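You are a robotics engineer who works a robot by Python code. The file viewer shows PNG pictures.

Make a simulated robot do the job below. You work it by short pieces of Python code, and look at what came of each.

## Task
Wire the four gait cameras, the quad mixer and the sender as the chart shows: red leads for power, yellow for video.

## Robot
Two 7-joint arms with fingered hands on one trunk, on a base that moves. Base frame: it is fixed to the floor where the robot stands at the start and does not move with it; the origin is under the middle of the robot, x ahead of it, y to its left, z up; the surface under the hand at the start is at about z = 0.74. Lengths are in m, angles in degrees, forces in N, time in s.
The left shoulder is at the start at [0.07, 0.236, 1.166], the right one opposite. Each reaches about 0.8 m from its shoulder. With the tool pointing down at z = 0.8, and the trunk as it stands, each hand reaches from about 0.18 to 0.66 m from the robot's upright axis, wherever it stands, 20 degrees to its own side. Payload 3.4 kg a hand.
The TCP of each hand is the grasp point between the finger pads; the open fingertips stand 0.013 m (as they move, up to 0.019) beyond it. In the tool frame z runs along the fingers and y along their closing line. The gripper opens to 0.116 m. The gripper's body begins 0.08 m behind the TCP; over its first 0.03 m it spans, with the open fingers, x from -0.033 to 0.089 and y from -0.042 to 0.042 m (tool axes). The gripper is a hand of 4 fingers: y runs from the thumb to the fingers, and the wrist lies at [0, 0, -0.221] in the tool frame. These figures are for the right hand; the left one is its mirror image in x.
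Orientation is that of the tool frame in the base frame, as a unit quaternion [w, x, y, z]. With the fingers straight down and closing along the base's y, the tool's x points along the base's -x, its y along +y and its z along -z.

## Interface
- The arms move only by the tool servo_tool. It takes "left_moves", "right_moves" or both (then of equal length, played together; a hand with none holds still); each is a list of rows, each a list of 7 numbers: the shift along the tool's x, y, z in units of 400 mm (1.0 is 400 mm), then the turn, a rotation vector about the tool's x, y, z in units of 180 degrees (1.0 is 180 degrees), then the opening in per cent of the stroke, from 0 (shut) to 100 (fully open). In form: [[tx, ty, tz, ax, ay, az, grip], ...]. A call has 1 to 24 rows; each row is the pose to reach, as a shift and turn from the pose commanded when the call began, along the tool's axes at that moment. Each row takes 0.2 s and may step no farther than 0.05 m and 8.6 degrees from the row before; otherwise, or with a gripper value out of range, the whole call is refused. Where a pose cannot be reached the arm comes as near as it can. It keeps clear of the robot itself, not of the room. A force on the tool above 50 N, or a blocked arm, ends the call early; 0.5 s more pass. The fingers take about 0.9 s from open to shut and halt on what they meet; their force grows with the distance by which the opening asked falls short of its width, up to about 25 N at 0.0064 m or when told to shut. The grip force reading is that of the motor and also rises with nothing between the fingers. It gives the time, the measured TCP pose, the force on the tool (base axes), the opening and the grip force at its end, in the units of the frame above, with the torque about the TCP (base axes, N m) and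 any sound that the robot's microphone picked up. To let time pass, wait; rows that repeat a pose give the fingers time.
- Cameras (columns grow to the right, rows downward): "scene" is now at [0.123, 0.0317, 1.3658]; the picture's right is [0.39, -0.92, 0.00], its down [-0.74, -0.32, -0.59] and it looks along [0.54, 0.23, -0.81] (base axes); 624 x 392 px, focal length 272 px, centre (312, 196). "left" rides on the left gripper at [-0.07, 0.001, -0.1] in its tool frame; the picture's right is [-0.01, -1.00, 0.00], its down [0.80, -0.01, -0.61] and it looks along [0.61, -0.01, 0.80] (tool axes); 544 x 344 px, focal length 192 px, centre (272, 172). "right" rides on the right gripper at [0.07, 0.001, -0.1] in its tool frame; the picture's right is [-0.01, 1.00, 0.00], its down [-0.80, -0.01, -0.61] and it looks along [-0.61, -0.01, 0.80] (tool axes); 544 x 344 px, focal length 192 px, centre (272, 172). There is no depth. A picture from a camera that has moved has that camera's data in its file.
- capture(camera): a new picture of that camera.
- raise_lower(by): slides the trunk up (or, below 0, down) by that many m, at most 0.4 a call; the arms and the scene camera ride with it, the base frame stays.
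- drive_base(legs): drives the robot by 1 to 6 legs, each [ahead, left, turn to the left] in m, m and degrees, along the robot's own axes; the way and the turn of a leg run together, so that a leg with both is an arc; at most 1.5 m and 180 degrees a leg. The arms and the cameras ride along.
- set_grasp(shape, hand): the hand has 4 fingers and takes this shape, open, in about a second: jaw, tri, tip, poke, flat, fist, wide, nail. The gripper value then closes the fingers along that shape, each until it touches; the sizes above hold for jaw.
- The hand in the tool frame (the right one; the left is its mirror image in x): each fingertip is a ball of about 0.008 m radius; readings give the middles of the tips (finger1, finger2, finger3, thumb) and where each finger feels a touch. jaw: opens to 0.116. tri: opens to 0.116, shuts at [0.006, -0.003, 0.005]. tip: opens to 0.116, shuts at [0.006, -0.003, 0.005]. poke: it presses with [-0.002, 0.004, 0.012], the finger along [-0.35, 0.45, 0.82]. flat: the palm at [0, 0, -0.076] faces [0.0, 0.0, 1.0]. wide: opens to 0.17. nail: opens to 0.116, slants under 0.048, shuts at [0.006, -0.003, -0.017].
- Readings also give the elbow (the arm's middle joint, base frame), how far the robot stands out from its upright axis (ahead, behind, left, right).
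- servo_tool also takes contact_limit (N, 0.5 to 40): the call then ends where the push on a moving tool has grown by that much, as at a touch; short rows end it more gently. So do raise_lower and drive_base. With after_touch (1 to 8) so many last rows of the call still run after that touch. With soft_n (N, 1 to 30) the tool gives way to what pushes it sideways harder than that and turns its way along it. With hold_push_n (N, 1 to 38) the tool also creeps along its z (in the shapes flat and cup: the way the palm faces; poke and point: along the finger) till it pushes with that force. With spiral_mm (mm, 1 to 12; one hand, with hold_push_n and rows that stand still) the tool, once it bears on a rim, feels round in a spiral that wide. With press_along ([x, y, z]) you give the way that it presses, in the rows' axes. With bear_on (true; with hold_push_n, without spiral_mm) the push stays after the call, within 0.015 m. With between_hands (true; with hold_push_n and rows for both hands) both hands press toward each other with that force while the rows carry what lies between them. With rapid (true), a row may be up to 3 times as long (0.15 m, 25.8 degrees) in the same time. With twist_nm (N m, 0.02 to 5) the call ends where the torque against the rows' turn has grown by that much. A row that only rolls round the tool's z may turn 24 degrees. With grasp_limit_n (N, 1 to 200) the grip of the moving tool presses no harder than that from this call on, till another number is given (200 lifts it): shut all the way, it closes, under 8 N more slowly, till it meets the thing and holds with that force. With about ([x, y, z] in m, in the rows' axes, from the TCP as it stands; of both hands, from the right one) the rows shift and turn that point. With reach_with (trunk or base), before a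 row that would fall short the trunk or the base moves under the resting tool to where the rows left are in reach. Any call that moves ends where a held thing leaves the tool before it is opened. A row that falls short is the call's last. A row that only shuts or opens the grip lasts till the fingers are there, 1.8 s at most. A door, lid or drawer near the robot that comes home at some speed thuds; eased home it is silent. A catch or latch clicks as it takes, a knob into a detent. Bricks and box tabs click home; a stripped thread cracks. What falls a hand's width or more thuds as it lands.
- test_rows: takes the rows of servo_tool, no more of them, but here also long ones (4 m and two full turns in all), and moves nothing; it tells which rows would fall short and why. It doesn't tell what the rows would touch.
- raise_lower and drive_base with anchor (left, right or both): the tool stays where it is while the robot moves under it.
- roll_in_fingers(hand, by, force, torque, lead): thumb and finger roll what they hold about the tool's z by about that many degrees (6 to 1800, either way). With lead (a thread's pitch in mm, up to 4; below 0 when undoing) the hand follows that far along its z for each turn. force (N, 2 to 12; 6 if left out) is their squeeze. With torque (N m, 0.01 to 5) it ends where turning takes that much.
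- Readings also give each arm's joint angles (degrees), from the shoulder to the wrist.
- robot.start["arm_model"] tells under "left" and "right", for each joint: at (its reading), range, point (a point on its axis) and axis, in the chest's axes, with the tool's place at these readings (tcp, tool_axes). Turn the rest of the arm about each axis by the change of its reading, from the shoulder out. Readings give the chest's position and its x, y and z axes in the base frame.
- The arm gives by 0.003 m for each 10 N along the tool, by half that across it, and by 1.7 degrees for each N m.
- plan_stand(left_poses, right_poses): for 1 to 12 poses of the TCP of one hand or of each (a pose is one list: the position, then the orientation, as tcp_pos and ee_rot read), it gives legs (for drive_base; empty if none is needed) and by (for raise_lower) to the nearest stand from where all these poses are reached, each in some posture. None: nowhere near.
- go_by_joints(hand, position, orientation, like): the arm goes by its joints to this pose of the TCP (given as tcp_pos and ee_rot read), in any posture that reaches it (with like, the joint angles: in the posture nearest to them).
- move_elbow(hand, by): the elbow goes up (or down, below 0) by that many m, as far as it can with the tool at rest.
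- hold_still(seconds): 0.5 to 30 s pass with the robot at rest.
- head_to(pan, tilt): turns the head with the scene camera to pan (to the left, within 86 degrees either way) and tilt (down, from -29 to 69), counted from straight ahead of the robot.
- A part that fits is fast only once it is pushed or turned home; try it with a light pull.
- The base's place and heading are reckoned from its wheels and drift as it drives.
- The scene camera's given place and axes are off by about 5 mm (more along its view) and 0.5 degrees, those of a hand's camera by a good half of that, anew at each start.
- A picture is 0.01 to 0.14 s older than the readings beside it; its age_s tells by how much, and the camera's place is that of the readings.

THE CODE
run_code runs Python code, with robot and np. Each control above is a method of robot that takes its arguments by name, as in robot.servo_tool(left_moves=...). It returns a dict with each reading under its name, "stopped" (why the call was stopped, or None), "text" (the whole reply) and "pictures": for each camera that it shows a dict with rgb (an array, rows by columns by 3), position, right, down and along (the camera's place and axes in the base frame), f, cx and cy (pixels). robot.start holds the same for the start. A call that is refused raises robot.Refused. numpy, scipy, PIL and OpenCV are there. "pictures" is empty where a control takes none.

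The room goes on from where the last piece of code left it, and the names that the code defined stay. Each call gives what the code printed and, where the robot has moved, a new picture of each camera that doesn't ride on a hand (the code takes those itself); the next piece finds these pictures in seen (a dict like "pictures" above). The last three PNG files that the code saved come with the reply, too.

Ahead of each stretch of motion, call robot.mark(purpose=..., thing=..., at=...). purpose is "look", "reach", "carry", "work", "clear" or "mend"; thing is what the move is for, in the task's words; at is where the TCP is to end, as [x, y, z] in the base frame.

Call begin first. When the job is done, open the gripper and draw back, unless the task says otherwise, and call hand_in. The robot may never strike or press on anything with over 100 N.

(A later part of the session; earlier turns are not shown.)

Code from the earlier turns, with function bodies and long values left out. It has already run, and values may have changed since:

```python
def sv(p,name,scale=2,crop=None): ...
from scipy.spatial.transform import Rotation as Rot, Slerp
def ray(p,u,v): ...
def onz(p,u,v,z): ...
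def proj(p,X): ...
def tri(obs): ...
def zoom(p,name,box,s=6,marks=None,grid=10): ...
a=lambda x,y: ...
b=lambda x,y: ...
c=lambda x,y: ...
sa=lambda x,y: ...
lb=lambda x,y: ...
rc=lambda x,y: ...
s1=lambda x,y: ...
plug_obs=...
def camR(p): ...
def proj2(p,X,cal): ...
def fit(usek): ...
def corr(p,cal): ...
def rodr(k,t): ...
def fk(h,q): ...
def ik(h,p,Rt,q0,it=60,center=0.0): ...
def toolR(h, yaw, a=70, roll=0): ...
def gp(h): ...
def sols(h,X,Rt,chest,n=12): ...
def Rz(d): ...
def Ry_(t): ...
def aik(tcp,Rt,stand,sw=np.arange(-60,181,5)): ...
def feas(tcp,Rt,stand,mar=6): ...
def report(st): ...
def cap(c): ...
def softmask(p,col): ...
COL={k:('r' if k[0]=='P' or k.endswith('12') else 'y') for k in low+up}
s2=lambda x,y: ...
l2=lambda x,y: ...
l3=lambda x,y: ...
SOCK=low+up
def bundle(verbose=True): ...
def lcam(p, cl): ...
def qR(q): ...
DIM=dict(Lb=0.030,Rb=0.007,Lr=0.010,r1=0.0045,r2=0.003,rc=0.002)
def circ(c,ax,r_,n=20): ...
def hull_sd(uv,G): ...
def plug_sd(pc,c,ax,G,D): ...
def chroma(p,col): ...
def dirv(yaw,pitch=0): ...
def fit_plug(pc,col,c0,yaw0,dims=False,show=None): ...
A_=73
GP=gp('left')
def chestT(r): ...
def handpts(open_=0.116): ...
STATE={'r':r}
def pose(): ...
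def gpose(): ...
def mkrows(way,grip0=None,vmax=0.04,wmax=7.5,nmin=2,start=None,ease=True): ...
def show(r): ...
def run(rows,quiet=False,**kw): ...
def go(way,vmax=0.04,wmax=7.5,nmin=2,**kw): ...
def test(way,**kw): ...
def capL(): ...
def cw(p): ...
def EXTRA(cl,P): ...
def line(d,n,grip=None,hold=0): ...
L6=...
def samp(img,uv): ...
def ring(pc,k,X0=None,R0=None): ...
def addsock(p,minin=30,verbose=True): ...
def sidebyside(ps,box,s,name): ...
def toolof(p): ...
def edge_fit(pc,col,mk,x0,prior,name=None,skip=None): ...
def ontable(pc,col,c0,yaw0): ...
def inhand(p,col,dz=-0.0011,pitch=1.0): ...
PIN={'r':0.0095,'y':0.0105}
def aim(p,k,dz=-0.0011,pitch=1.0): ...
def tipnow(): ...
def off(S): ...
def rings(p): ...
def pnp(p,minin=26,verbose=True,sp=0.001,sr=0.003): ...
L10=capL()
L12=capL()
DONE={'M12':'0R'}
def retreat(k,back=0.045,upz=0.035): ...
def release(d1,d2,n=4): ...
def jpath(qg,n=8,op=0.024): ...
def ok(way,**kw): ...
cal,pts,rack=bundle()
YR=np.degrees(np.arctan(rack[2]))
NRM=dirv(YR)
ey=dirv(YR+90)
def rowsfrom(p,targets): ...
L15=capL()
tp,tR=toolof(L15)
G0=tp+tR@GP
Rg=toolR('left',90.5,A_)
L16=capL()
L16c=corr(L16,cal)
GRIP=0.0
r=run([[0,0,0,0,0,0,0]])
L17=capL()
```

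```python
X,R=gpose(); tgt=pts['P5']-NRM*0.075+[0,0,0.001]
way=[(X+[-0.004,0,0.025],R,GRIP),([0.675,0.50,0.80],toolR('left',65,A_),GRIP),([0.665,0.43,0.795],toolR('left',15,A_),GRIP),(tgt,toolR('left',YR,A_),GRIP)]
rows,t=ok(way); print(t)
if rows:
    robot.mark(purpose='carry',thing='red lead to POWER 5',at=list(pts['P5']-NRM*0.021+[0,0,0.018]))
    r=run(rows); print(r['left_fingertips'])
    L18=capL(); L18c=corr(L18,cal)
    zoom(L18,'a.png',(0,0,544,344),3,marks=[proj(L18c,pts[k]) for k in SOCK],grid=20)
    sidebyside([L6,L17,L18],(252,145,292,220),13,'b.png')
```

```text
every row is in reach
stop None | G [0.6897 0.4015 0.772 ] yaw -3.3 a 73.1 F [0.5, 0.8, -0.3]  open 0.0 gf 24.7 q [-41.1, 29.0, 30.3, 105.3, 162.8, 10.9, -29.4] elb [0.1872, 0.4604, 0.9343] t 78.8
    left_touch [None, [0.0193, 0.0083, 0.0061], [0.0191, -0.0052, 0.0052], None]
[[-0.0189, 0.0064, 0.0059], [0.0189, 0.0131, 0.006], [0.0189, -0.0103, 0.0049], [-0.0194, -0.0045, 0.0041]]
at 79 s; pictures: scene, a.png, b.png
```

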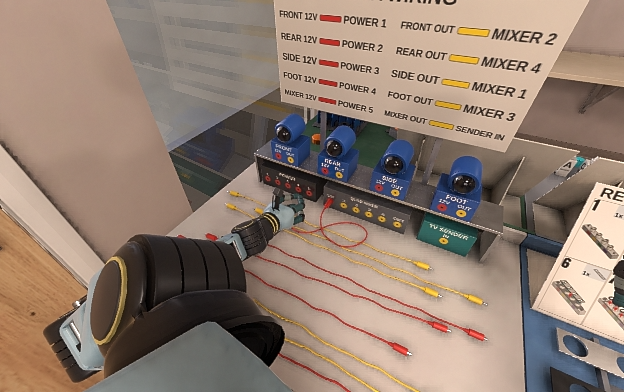

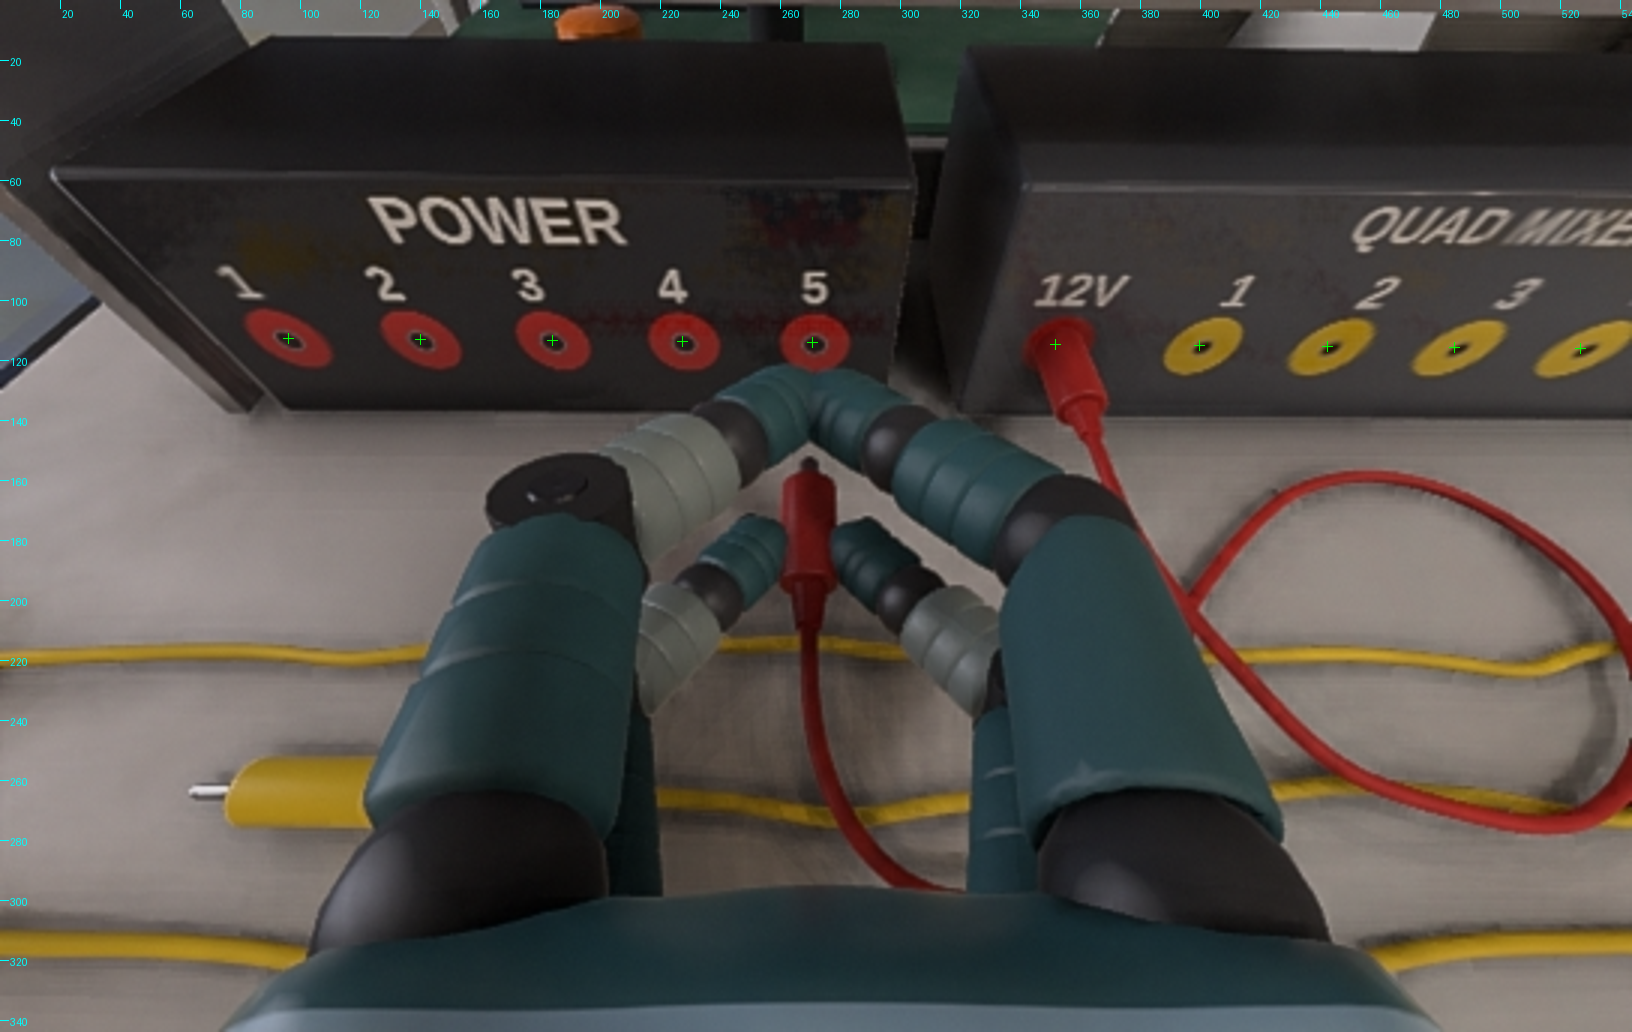

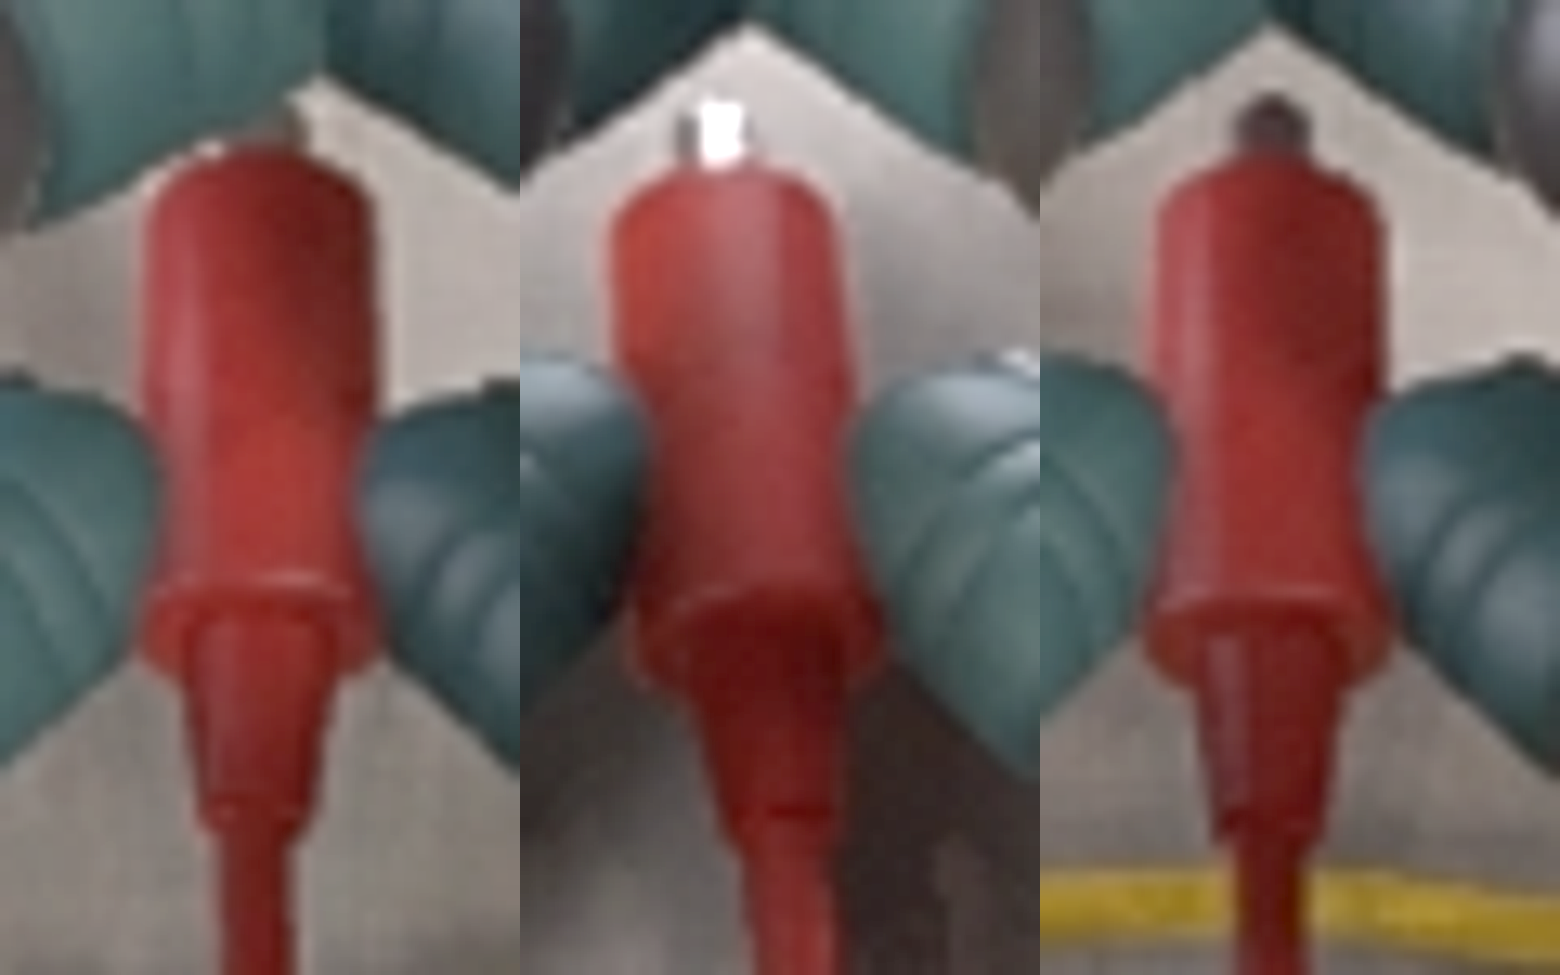

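```python
INS={}
def measure(p,k,dz=-0.0013,pitch=1.0):
    tp,tR,d=pnp(p,27); c,ax,x,info=inhand(p,COL[k],dz,pitch)
    tipT=c+ax*(DIM['Lb']/2+PIN[COL[k]]); axw=tR@ax
    o=ring(d,k); own=(o[0]-pts[k]) if (o is not None and o[2]>=24) else None
    S=pts[k]+(own if own is not None and np.abs(own).max()<0.0012 else 0)
    e=Rz(YR).T@(S-tp-tR@tipT)
    INS.update(k=k,tipT=tipT,S=S,x=x,ax=ax)
    print('inhand s,y,yaw',x*1000,info,'own',None if own is None else np.round(own*1000,2),'| tip->socket',e*1000,'plug yaw %.1f pitch %.1f'%(np.degrees(np.arctan2(axw[1],axw[0])),np.degrees(np.arcsin(axw[2]))))
    return tp,tR,e,axw
def tiprows(tp,tR,offs,Rs,grip=0.0):
    """rows that put the pin tip at socket+off (rack axes)"""
    return [[float(v) for v in np.r_[tR.T@(INS['S']+Rz(YR)@np.array(o)-R@INS['tipT']-tp)/0.4,Rot.from_matrix(tR.T@R).as_rotvec()/np.pi,grip]] for o,R in zip(offs,Rs)]
def approach(p,k,**kw):
    tp,tR,e,axw=measure(p,k,**kw)
    dy=YR-np.degrees(np.arctan2(axw[1],axw[0])); Rn=Rz(dy)@tR; fr=[0.3,0.68,0.92,1.0]
    sl=Slerp([0,1],Rot.from_matrix([tR,Rn]))
    offs=[[-e[0]+(e[0]-0.004)*f,-e[1]*max(0,1-1.5*f),-e[2]*max(0,1-1.5*f)] for f in fr]
    r=run(tiprows(tp,tR,offs,sl(fr).as_matrix(),STATE['grip']))
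    return where()
def where():
    p=capL(); tp,tR,d=pnp(p,27); e=Rz(YR).T@(INS['S']-tp-tR@INS['tipT']); print('   tip->socket',e*1000); INS['p']=p; INS['pose']=(tp,tR); INS['e']=e
    return p
def push(lean=0,depth=0.0185,limit=21):
    tp,tR=INS['pose']; k=INS['k']; e=INS['e']; G0=tp+tR@GP
    ds=[-0.001,0.002,0.005,0.008,0.011,0.0135,0.016,depth,depth,depth]; T=[]
    for d_ in ds:
        f=np.clip((d_-0.005)/0.008,0,1); R=Rot.from_rotvec(-ey*np.radians(lean*f)).as_matrix()@tR
        T.append((G0+Rz(YR)@np.array([e[0]+d_,e[1],e[2]]),R,STATE['grip']*0.00116))
    robot.mark(purpose='work',thing=('red' if COL[k]=='r' else 'yellow')+' lead into '+NAME[k],at=list(pts[k]-NRM*0.021+[0,0,0.018]))
    r=run(rowsfrom((tp,tR),T),contact_limit=limit); print('   moment',r['left_moment']); return r
NAME={'P1':'POWER 1','P2':'POWER 2','P3':'POWER 3','P4':'POWER 4','P5':'POWER 5','M12':'MIXER 12V','M1':'MIXER 1','M2':'MIXER 2','M3':'MIXER 3','M4':'MIXER 4','MOUT':'MIXER OUT','SEND':'SENDER IN','FRONT12':'FRONT 12V','FRONTOUT':'FRONT OUT','REAR12':'REAR 12V','REAROUT':'REAR OUT','SIDE12':'SIDE 12V','SIDEOUT':'SIDE OUT','FOOT12':'FOOT 12V','FOOTOUT':'FOOT OUT'}
_ring=ring
def ring(pc,k,X0=None,R0=None):
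    return None if k in DONE else _ring(pc,k,X0,R0)
pa=approach(L18,'P5')
if np.abs(INS['e'][1:]).max()<0.0015:
    r=push(lean=4); pb=where()
    zoom(pb,'a.png',(180,100,370,240),7); sidebyside([L18,pa,pb],(252,145,292,220),13,'b.png')
```

```text
pnp ['P1', 'P2', 'P3', 'P4', 'P5', 'M1', 'M2', 'M3', 'M4'] dpos [ 0.7007  0.6579 -0.0934] drot [-0.0167 -0.0291  0.0074] rms px 0.09
inhand s,y,yaw [7.3309 1.5589 0.7955] {'n': 26, 'rms': 0.27, 'side': -0.22, 'nfront': 9, 'rel': -0.34} own [-0.   -0.    0.31] | tip->socket [46.8767 -1.9464  0.8472] plug yaw -2.3 pitch 1.1
stop None | G [0.7326 0.3986 0.7708] yaw -4.0 a 73.0 F [-0.3, -0.6, 0.5]  open 0.0 gf 24.9 q [-36.0, 39.2, 24.9, 97.5, 154.4, 12.2, -14.5] elb [0.2346, 0.4734, 0.9476] t 80.3
    left_touch [None, [0.0188, 0.0073, 0.0055], [0.0192, -0.0049, 0.0049], None]
pnp ['P1', 'P2', 'P3', 'M1', 'M2', 'M3'] dpos [-0.3418  0.1685  0.3762] drot [-0.0849  0.005   0.0234] rms px 0.03
   tip->socket [ 3.0306 -0.9092  0.5364]
stop None | G [0.745  0.3975 0.7723] yaw -3.6 a 76.9 F [-19.2, 1.9, -1.4] [-19.2, 1.87, -1.36] open 0.0 gf 25.4 q [-29.6, 35.3, 24.1, 92.8, 140.4, 8.7, -6.3] elb [0.2414, 0.4539, 0.9249] t 82.4
    left_touch [None, [0.0181, 0.0078, 0.0055], [0.0194, -0.0048, 0.0054], None]
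    heard snap
   moment [-0.03, 0.14, 0.1]
pnp ['P1', 'P2', 'P5', 'M1', 'M2', 'M3'] dpos [-1.3131  1.2676  0.6878] drot [0.0104 0.032  0.0158] rms px 0.11
   tip->socket [-9.4818 -0.6029 -1.5486]
at 82 s; pictures: scene, a.png, b.png
```

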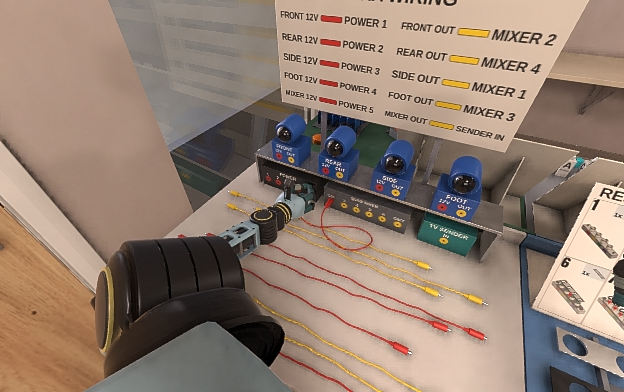

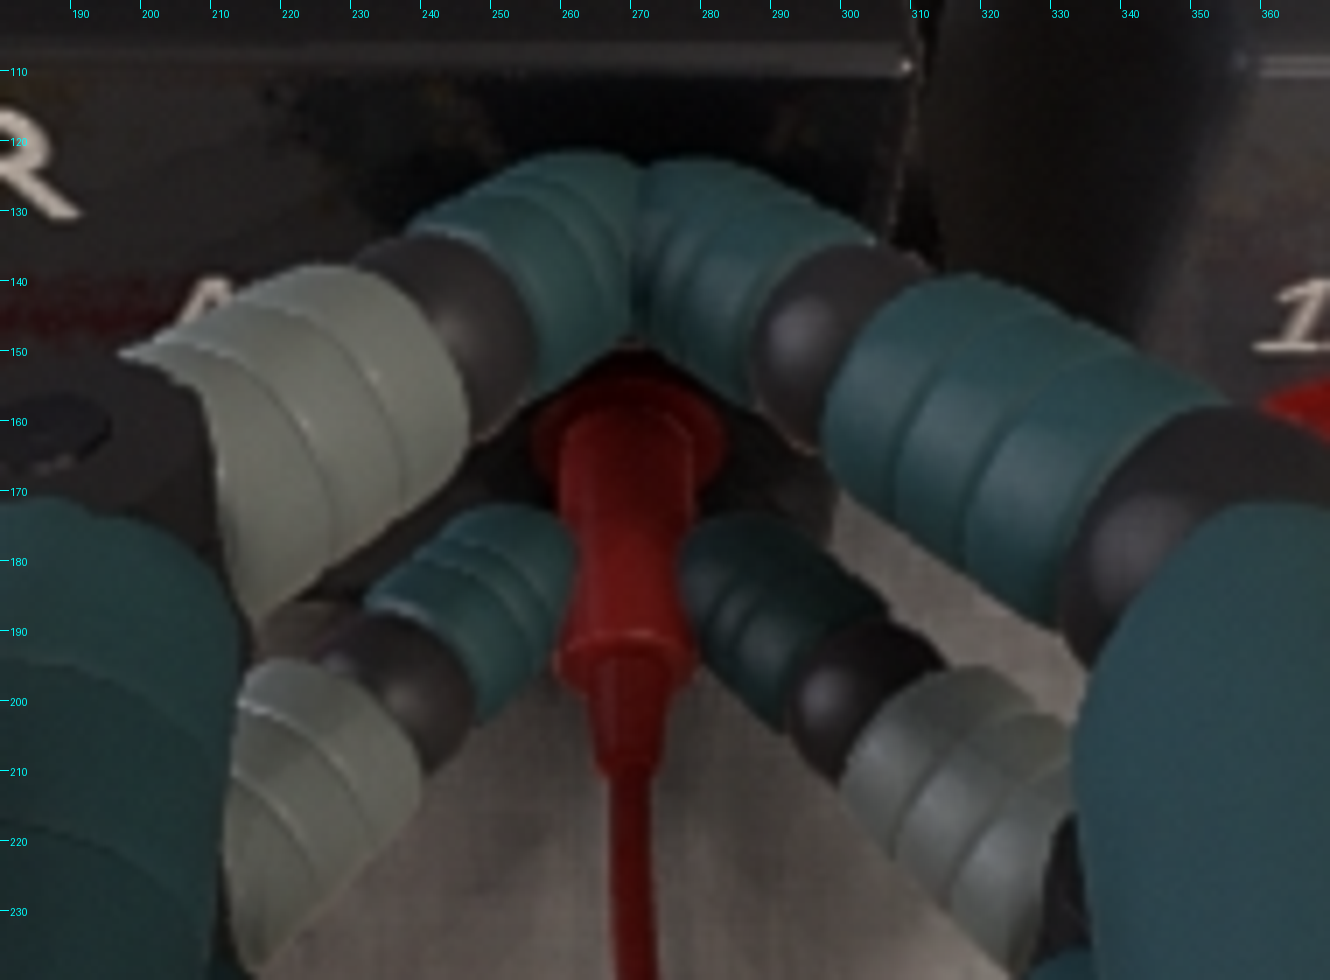

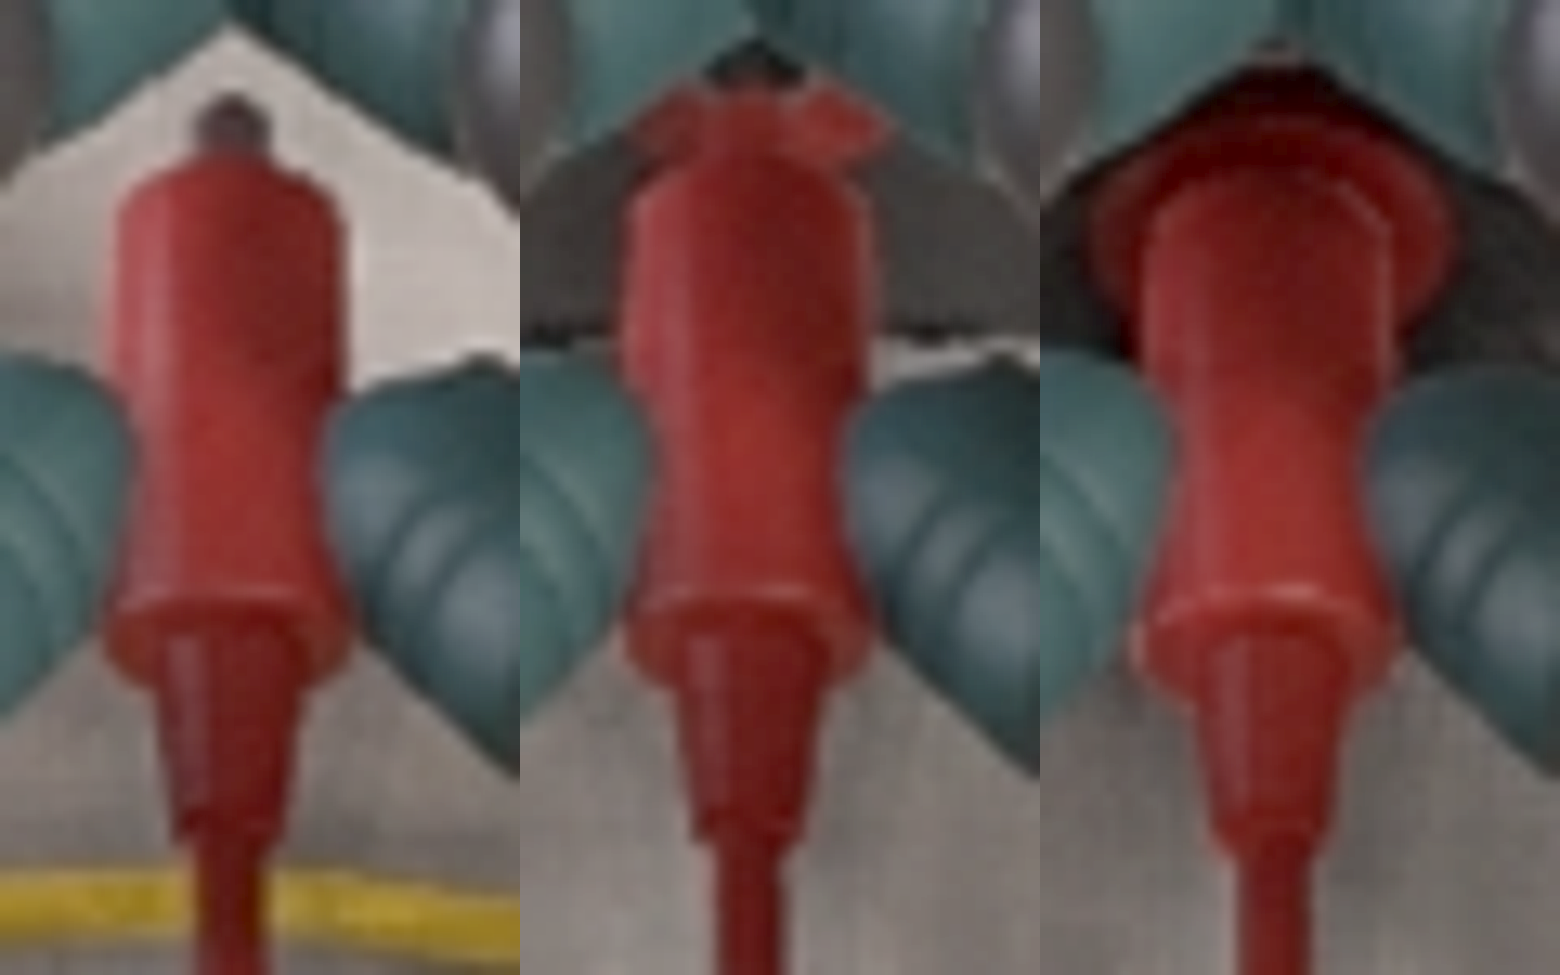

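```python
def cap(c):
    rr=robot.capture(camera=c); 
    if 'heard' in rr['text']: print('CAPTURE:',rr['text'])
    p=rr['pictures'][c]; p['cam']=c; return p
def pull():
    r=STATE['r']; F=-(np.array(r.get('left_mean force',r['left_contact_force']))@NRM)
    d=(F+2.6)/2.1*0.001; r=run(line(-NRM*d,2,hold=2)); return np.array(r.get('left_mean force',r['left_contact_force']))@NRM
DONE['P5']='0L'
print(pull()); pc_=where(); sidebyside([L12,pb,pc_],(252,145,292,220),13,'b.png')
S6=cap('scene'); S6c=corr(S6,cal); zoom(S6,'a.png',(200,160,510,330),5,marks=[proj(S6c,pts[k]) for k in plug_obs])
```

```text
stop None | G [0.7455 0.3969 0.7717] yaw -3.6 a 77.1 F [-0.1, 1.2, -0.9] [-2.41, 2.17, -0.32] open 0.0 gf 25.1 q [-30.5, 34.6, 24.9, 93.9, 139.8, 8.5, -6.3] elb [0.2351, 0.454, 0.9266] t 83.3
    left_touch [None, [0.0199, 0.0077, 0.0063], [0.0196, -0.0052, 0.0048], None]
-2.521775269555325
pnp ['P1', 'P2', 'M1', 'M2', 'M3'] dpos [0.052  2.0549 0.2026] drot [-0.0312 -0.0073  0.0775] rms px 0.06
   tip->socket [-8.7065 -0.044  -1.8988]
at 83 s; pictures: scene, b.png, a.png
```

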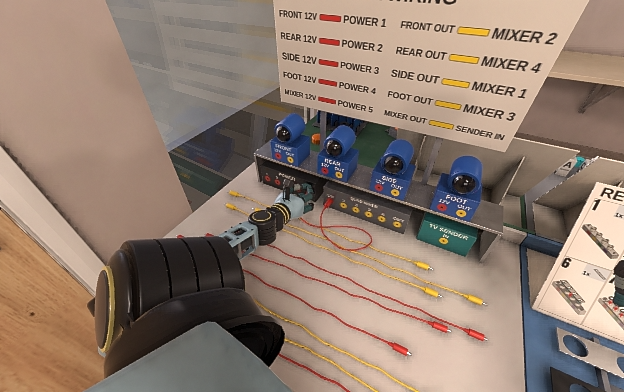

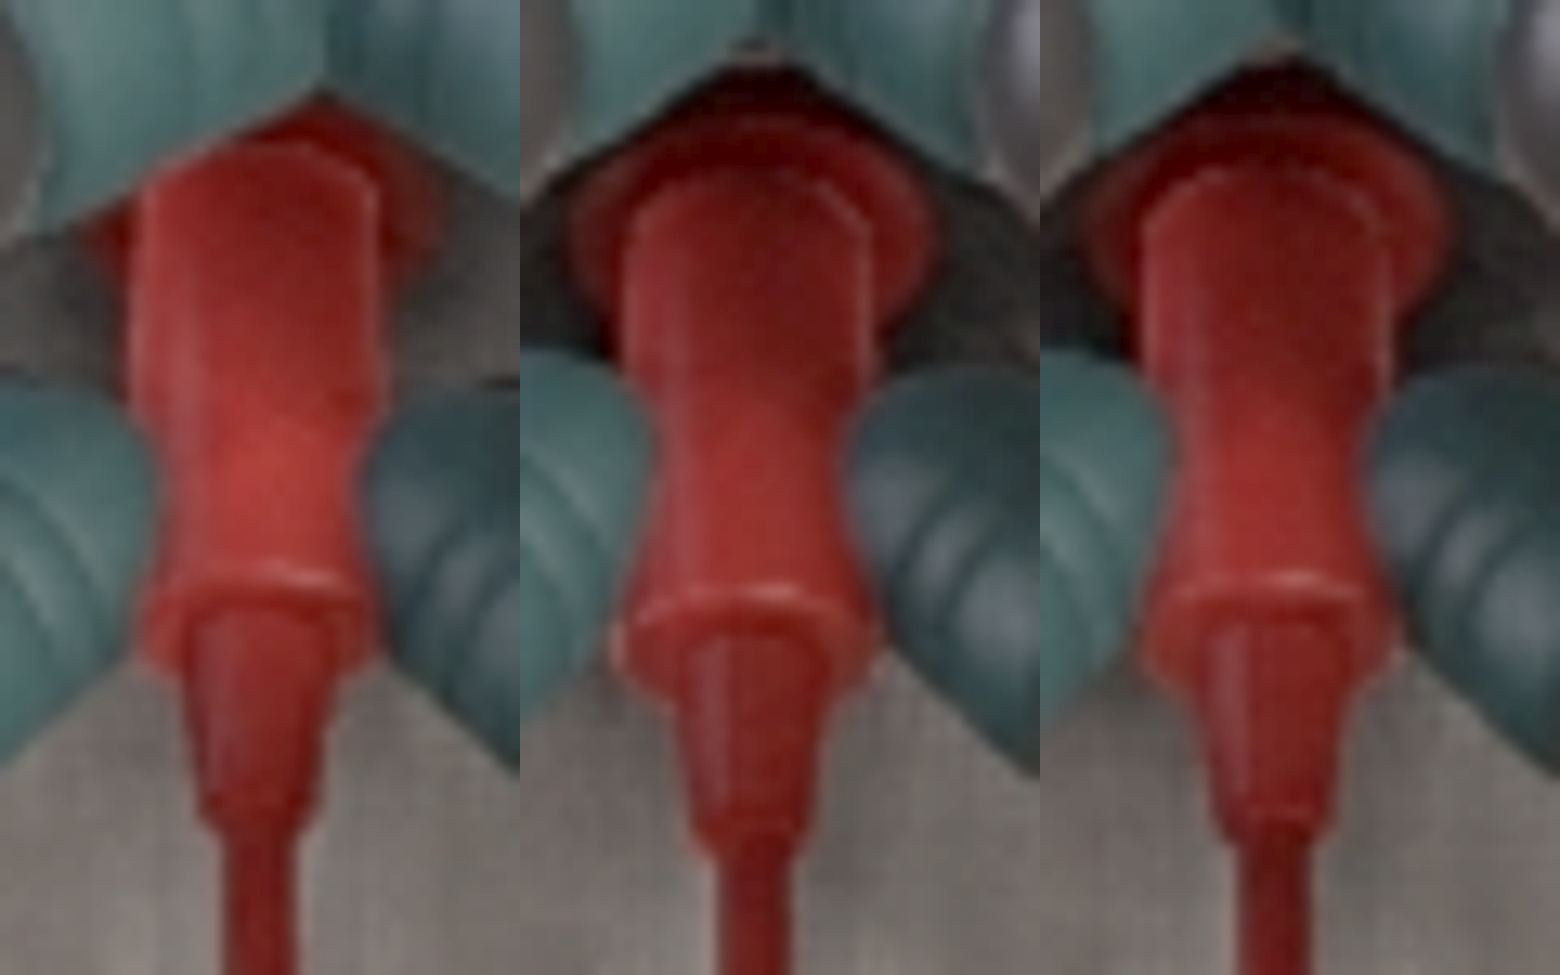

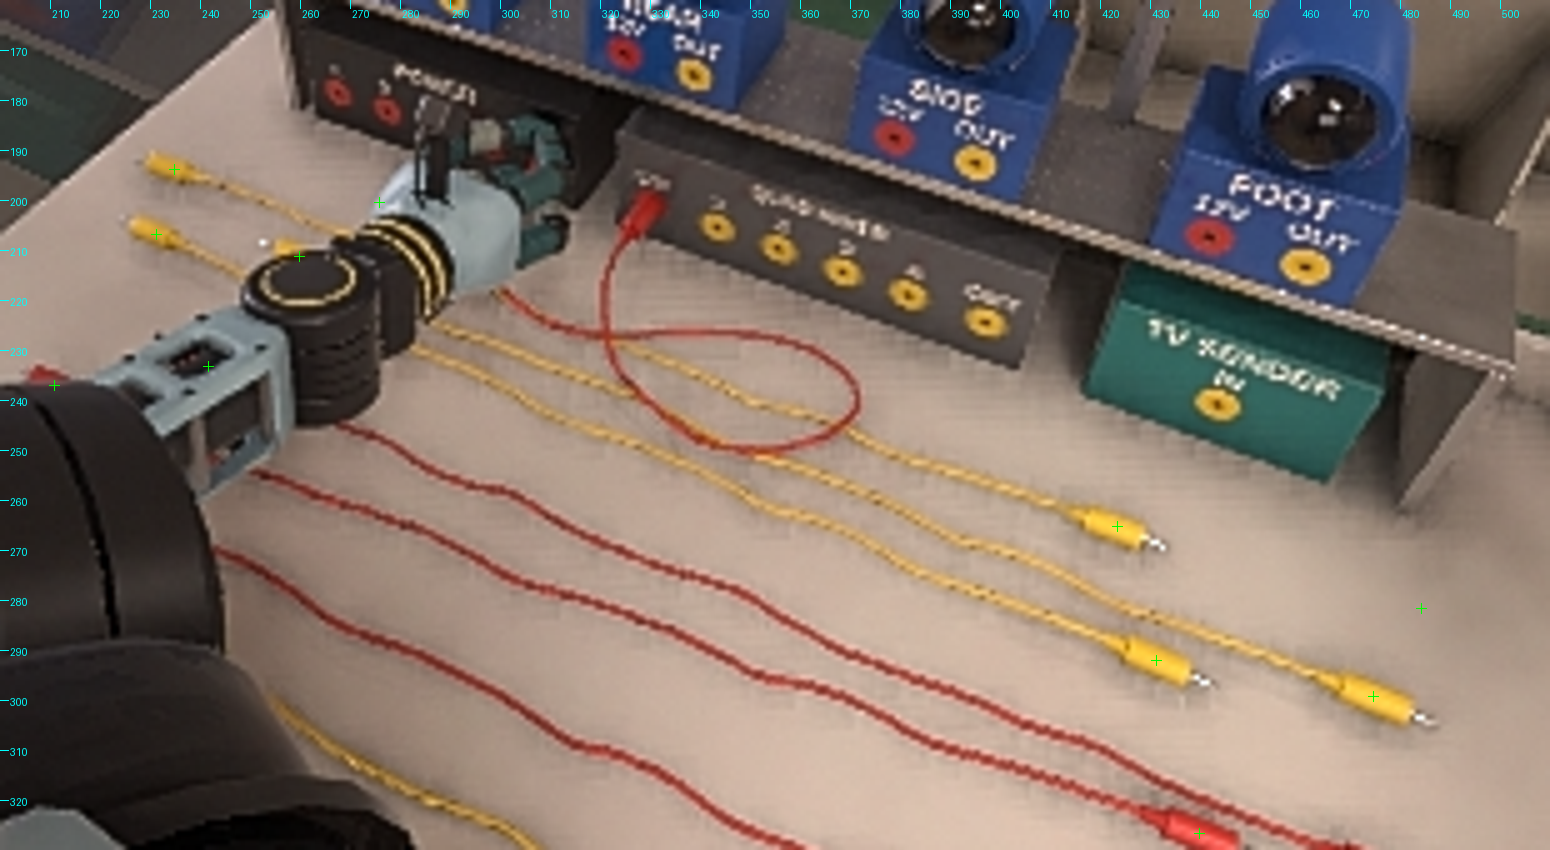

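```python
tp,tR=INS['pose']; G0=tp+tR@GP; T=[]
for d_,l_ in [(0.001,2.5),(0.004,5),(0.007,5),(0.010,5),(0.010,5),(0.010,5)]:
    T.append((G0+NRM*d_,Rot.from_rotvec(-ey*np.radians(l_)).as_matrix()@tR,0))
r=run(rowsfrom((tp,tR),T),contact_limit=22); print(r['left_moment']); pd_=where()
sidebyside([L10,pb,pd_],(252,145,292,220),13,'b.png')
```

```text
stop None | G [0.747  0.397  0.7717] yaw -3.4 a 81.6 F [-18.8, 3.0, 1.5] [-18.42, 2.7, 0.72] open 0.0 gf 24.9 q [-23.0, 24.2, 29.9, 90.0, 131.3, -0.5, -9.9] elb [0.2299, 0.4103, 0.8925] t 84.7
    left_touch [None, [0.0184, 0.0077, 0.005], [0.0194, -0.0042, 0.0045], None]
[0.05, 0.4, 0.03]
pnp ['P1', 'P2', 'M1', 'M2', 'M3'] dpos [-0.2675  1.2207 -0.0407] drot [0.0343 0.0175 0.0177] rms px 0.06
   tip->socket [-9.8756 -0.3169 -4.2434]
at 85 s; pictures: scene, b.png
```

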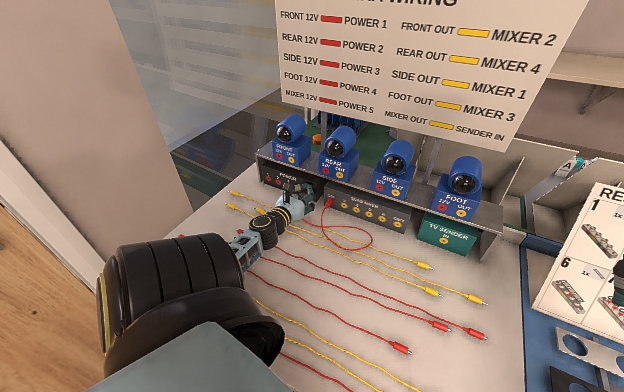

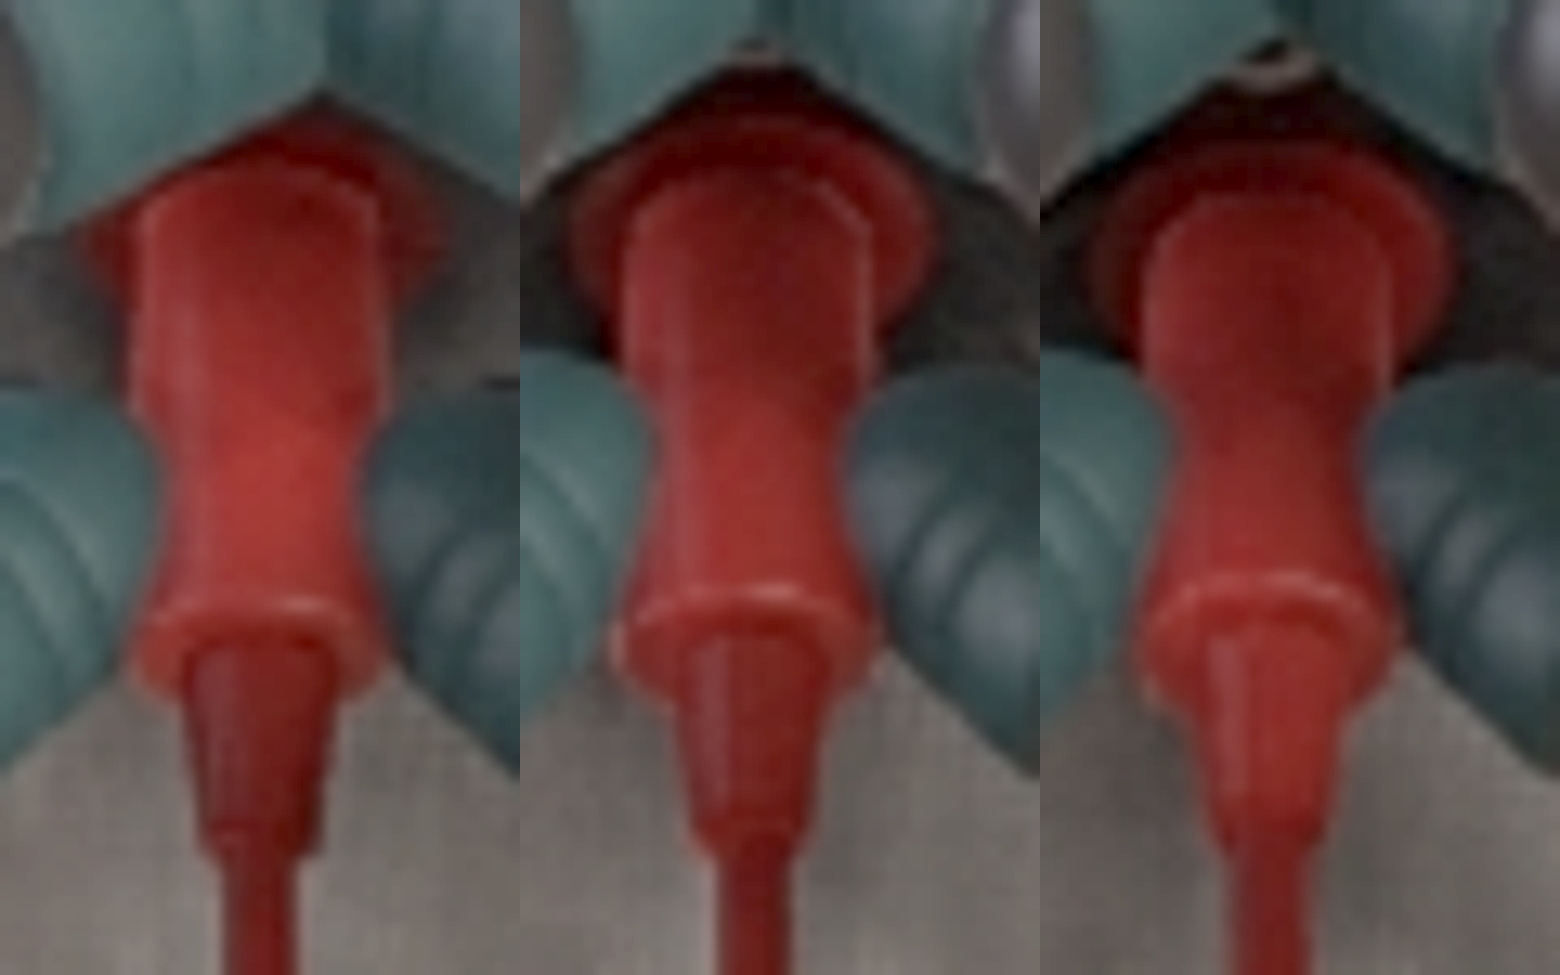

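```python
def pull(k=1.9,target=3.0):
    r=STATE['r']; F=-(np.array(r.get('left_mean force',r['left_contact_force']))@NRM)
    d=(F+target)/k*0.001; p,R=pose(); g=STATE['grip']
    rows=[list(R.T@(-NRM*d*f)/0.4)+[0,0,0,g] for f in (0.6,1,1,1)]
    r=run(rows); return np.array(r['left_contact_force'])@NRM
print(pull()); pc_=where(); sidebyside([pd_,pc_],(252,145,292,220),13,'b.png')
```

```text
stop None | G [0.7441 0.3966 0.7716] yaw -3.5 a 82.0 F [2.6, 2.8, -1.3] [1.79, 2.98, 0.05] open 0.0 gf 25.7 q [-23.6, 22.6, 31.2, 91.3, 130.6, -1.3, -10.4] elb [0.2226, 0.4065, 0.8901] t 85.6
    left_touch [None, [0.0193, 0.0079, 0.0069], [0.0191, -0.0051, 0.0043], None]
2.447726317679358
pnp ['P1', 'P2', 'M1', 'M2', 'M3'] dpos [-0.4255  0.8252 -0.1332] drot [-0.0487  0.0343  0.0022] rms px 0.04
   tip->socket [-8.3239  0.0735 -4.6306]
at 86 s; pictures: scene, b.png
```

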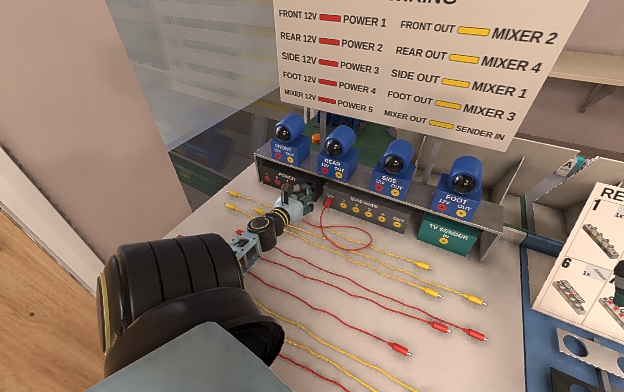

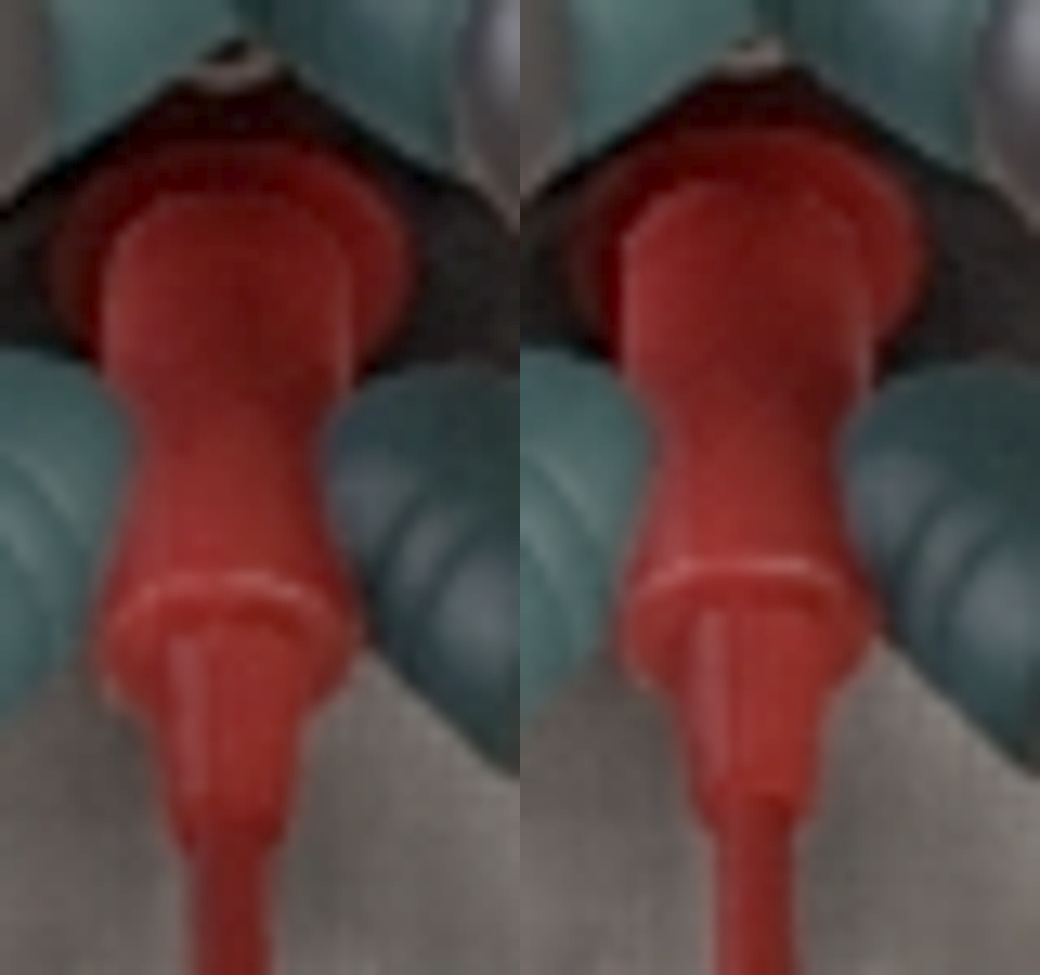

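```python
OP=0.022
def relrows(way,open_=OP,**kw):
    """open the pinch, then follow way"""
    p_,R_=pose(); g=open_/0.00116
    head=[[float(v) for v in R_.T@(NRM*0.001)/0.4]+[0,0,0,g]]*2
    return head+mkrows(way,grip0=g,**kw)
def leave(back=0.06,upz=0.045):
    X,R=gpose(); return [(X-NRM*0.012+[0,0,0.008],R,OP),(X-NRM*back+[0,0,upz],R,OP)]
def trows(rows):
    if len(rows)>24: print('too long',len(rows)); return False
    t=robot.test_rows(left_moves=rows)['text'].split('\n')[0]; print(len(rows),t[:200]); return t.startswith('every row')
BACK=0.0078
def pregrasp(c,yaw,h=0.038): return np.r_[(c-dirv(yaw)*BACK)[:2],0.7464+h]
def lookplug(c,yaw,col,name='a.png'):
    p=capL(); pc=corr(p,cal); c1,y1,e=fit_plug(pc,col,c,yaw); c2,y2,info=ontable(pc,col,c1,y1)
    tp,tR=toolof(p); print('plug',c2,round(y2,1),info,'| coarse',c1,round(y1,1),'G',tp+tR@GP)
    zoom(p,name,(92,60,452,330),4,marks=[proj(pc,c2+dirv(y2)*s) for s in (-0.023,0,0.013)],grid=20)
    return p,c2,y2
c=pts['1R']; yw=-92
way=leave()+[([0.655,0.22,0.825],toolR('left',-40,A_),0.025),([0.66,0.05,0.80],toolR('left',-86,A_),0.025),(pregrasp(c,yw),toolR('left',yw,A_),0.025)]
rows=relrows(way)
if trows(rows):
    robot.mark(purpose='reach',thing='yellow lead',at=list(c+[0,0.008,0.02]))
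    r=run(rows); PK=lookplug(c,yw,'y')
```

```text
18 every row is in reach
stop None | G [0.6585 0.028  0.7871] yaw -92.4 a 73.2 F [-0.2, 0.2, -0.6]  open 0.0252 gf 0.0 q [20.5, 45.4, -24.9, 69.9, 126.9, -58.3, -2.9] elb [0.4046, 0.3772, 0.9505] t 89.7
plug [0.6593 0.0233 0.745 ] -92.8 {'n': 41, 'rms': 0.11, 'side': 0.01, 'nfront': 9, 'rel': -0.11} | coarse [0.6596 0.024  0.745 ] -92.3 G [0.6584 0.0297 0.7849]
at 90 s; pictures: scene, a.png
```

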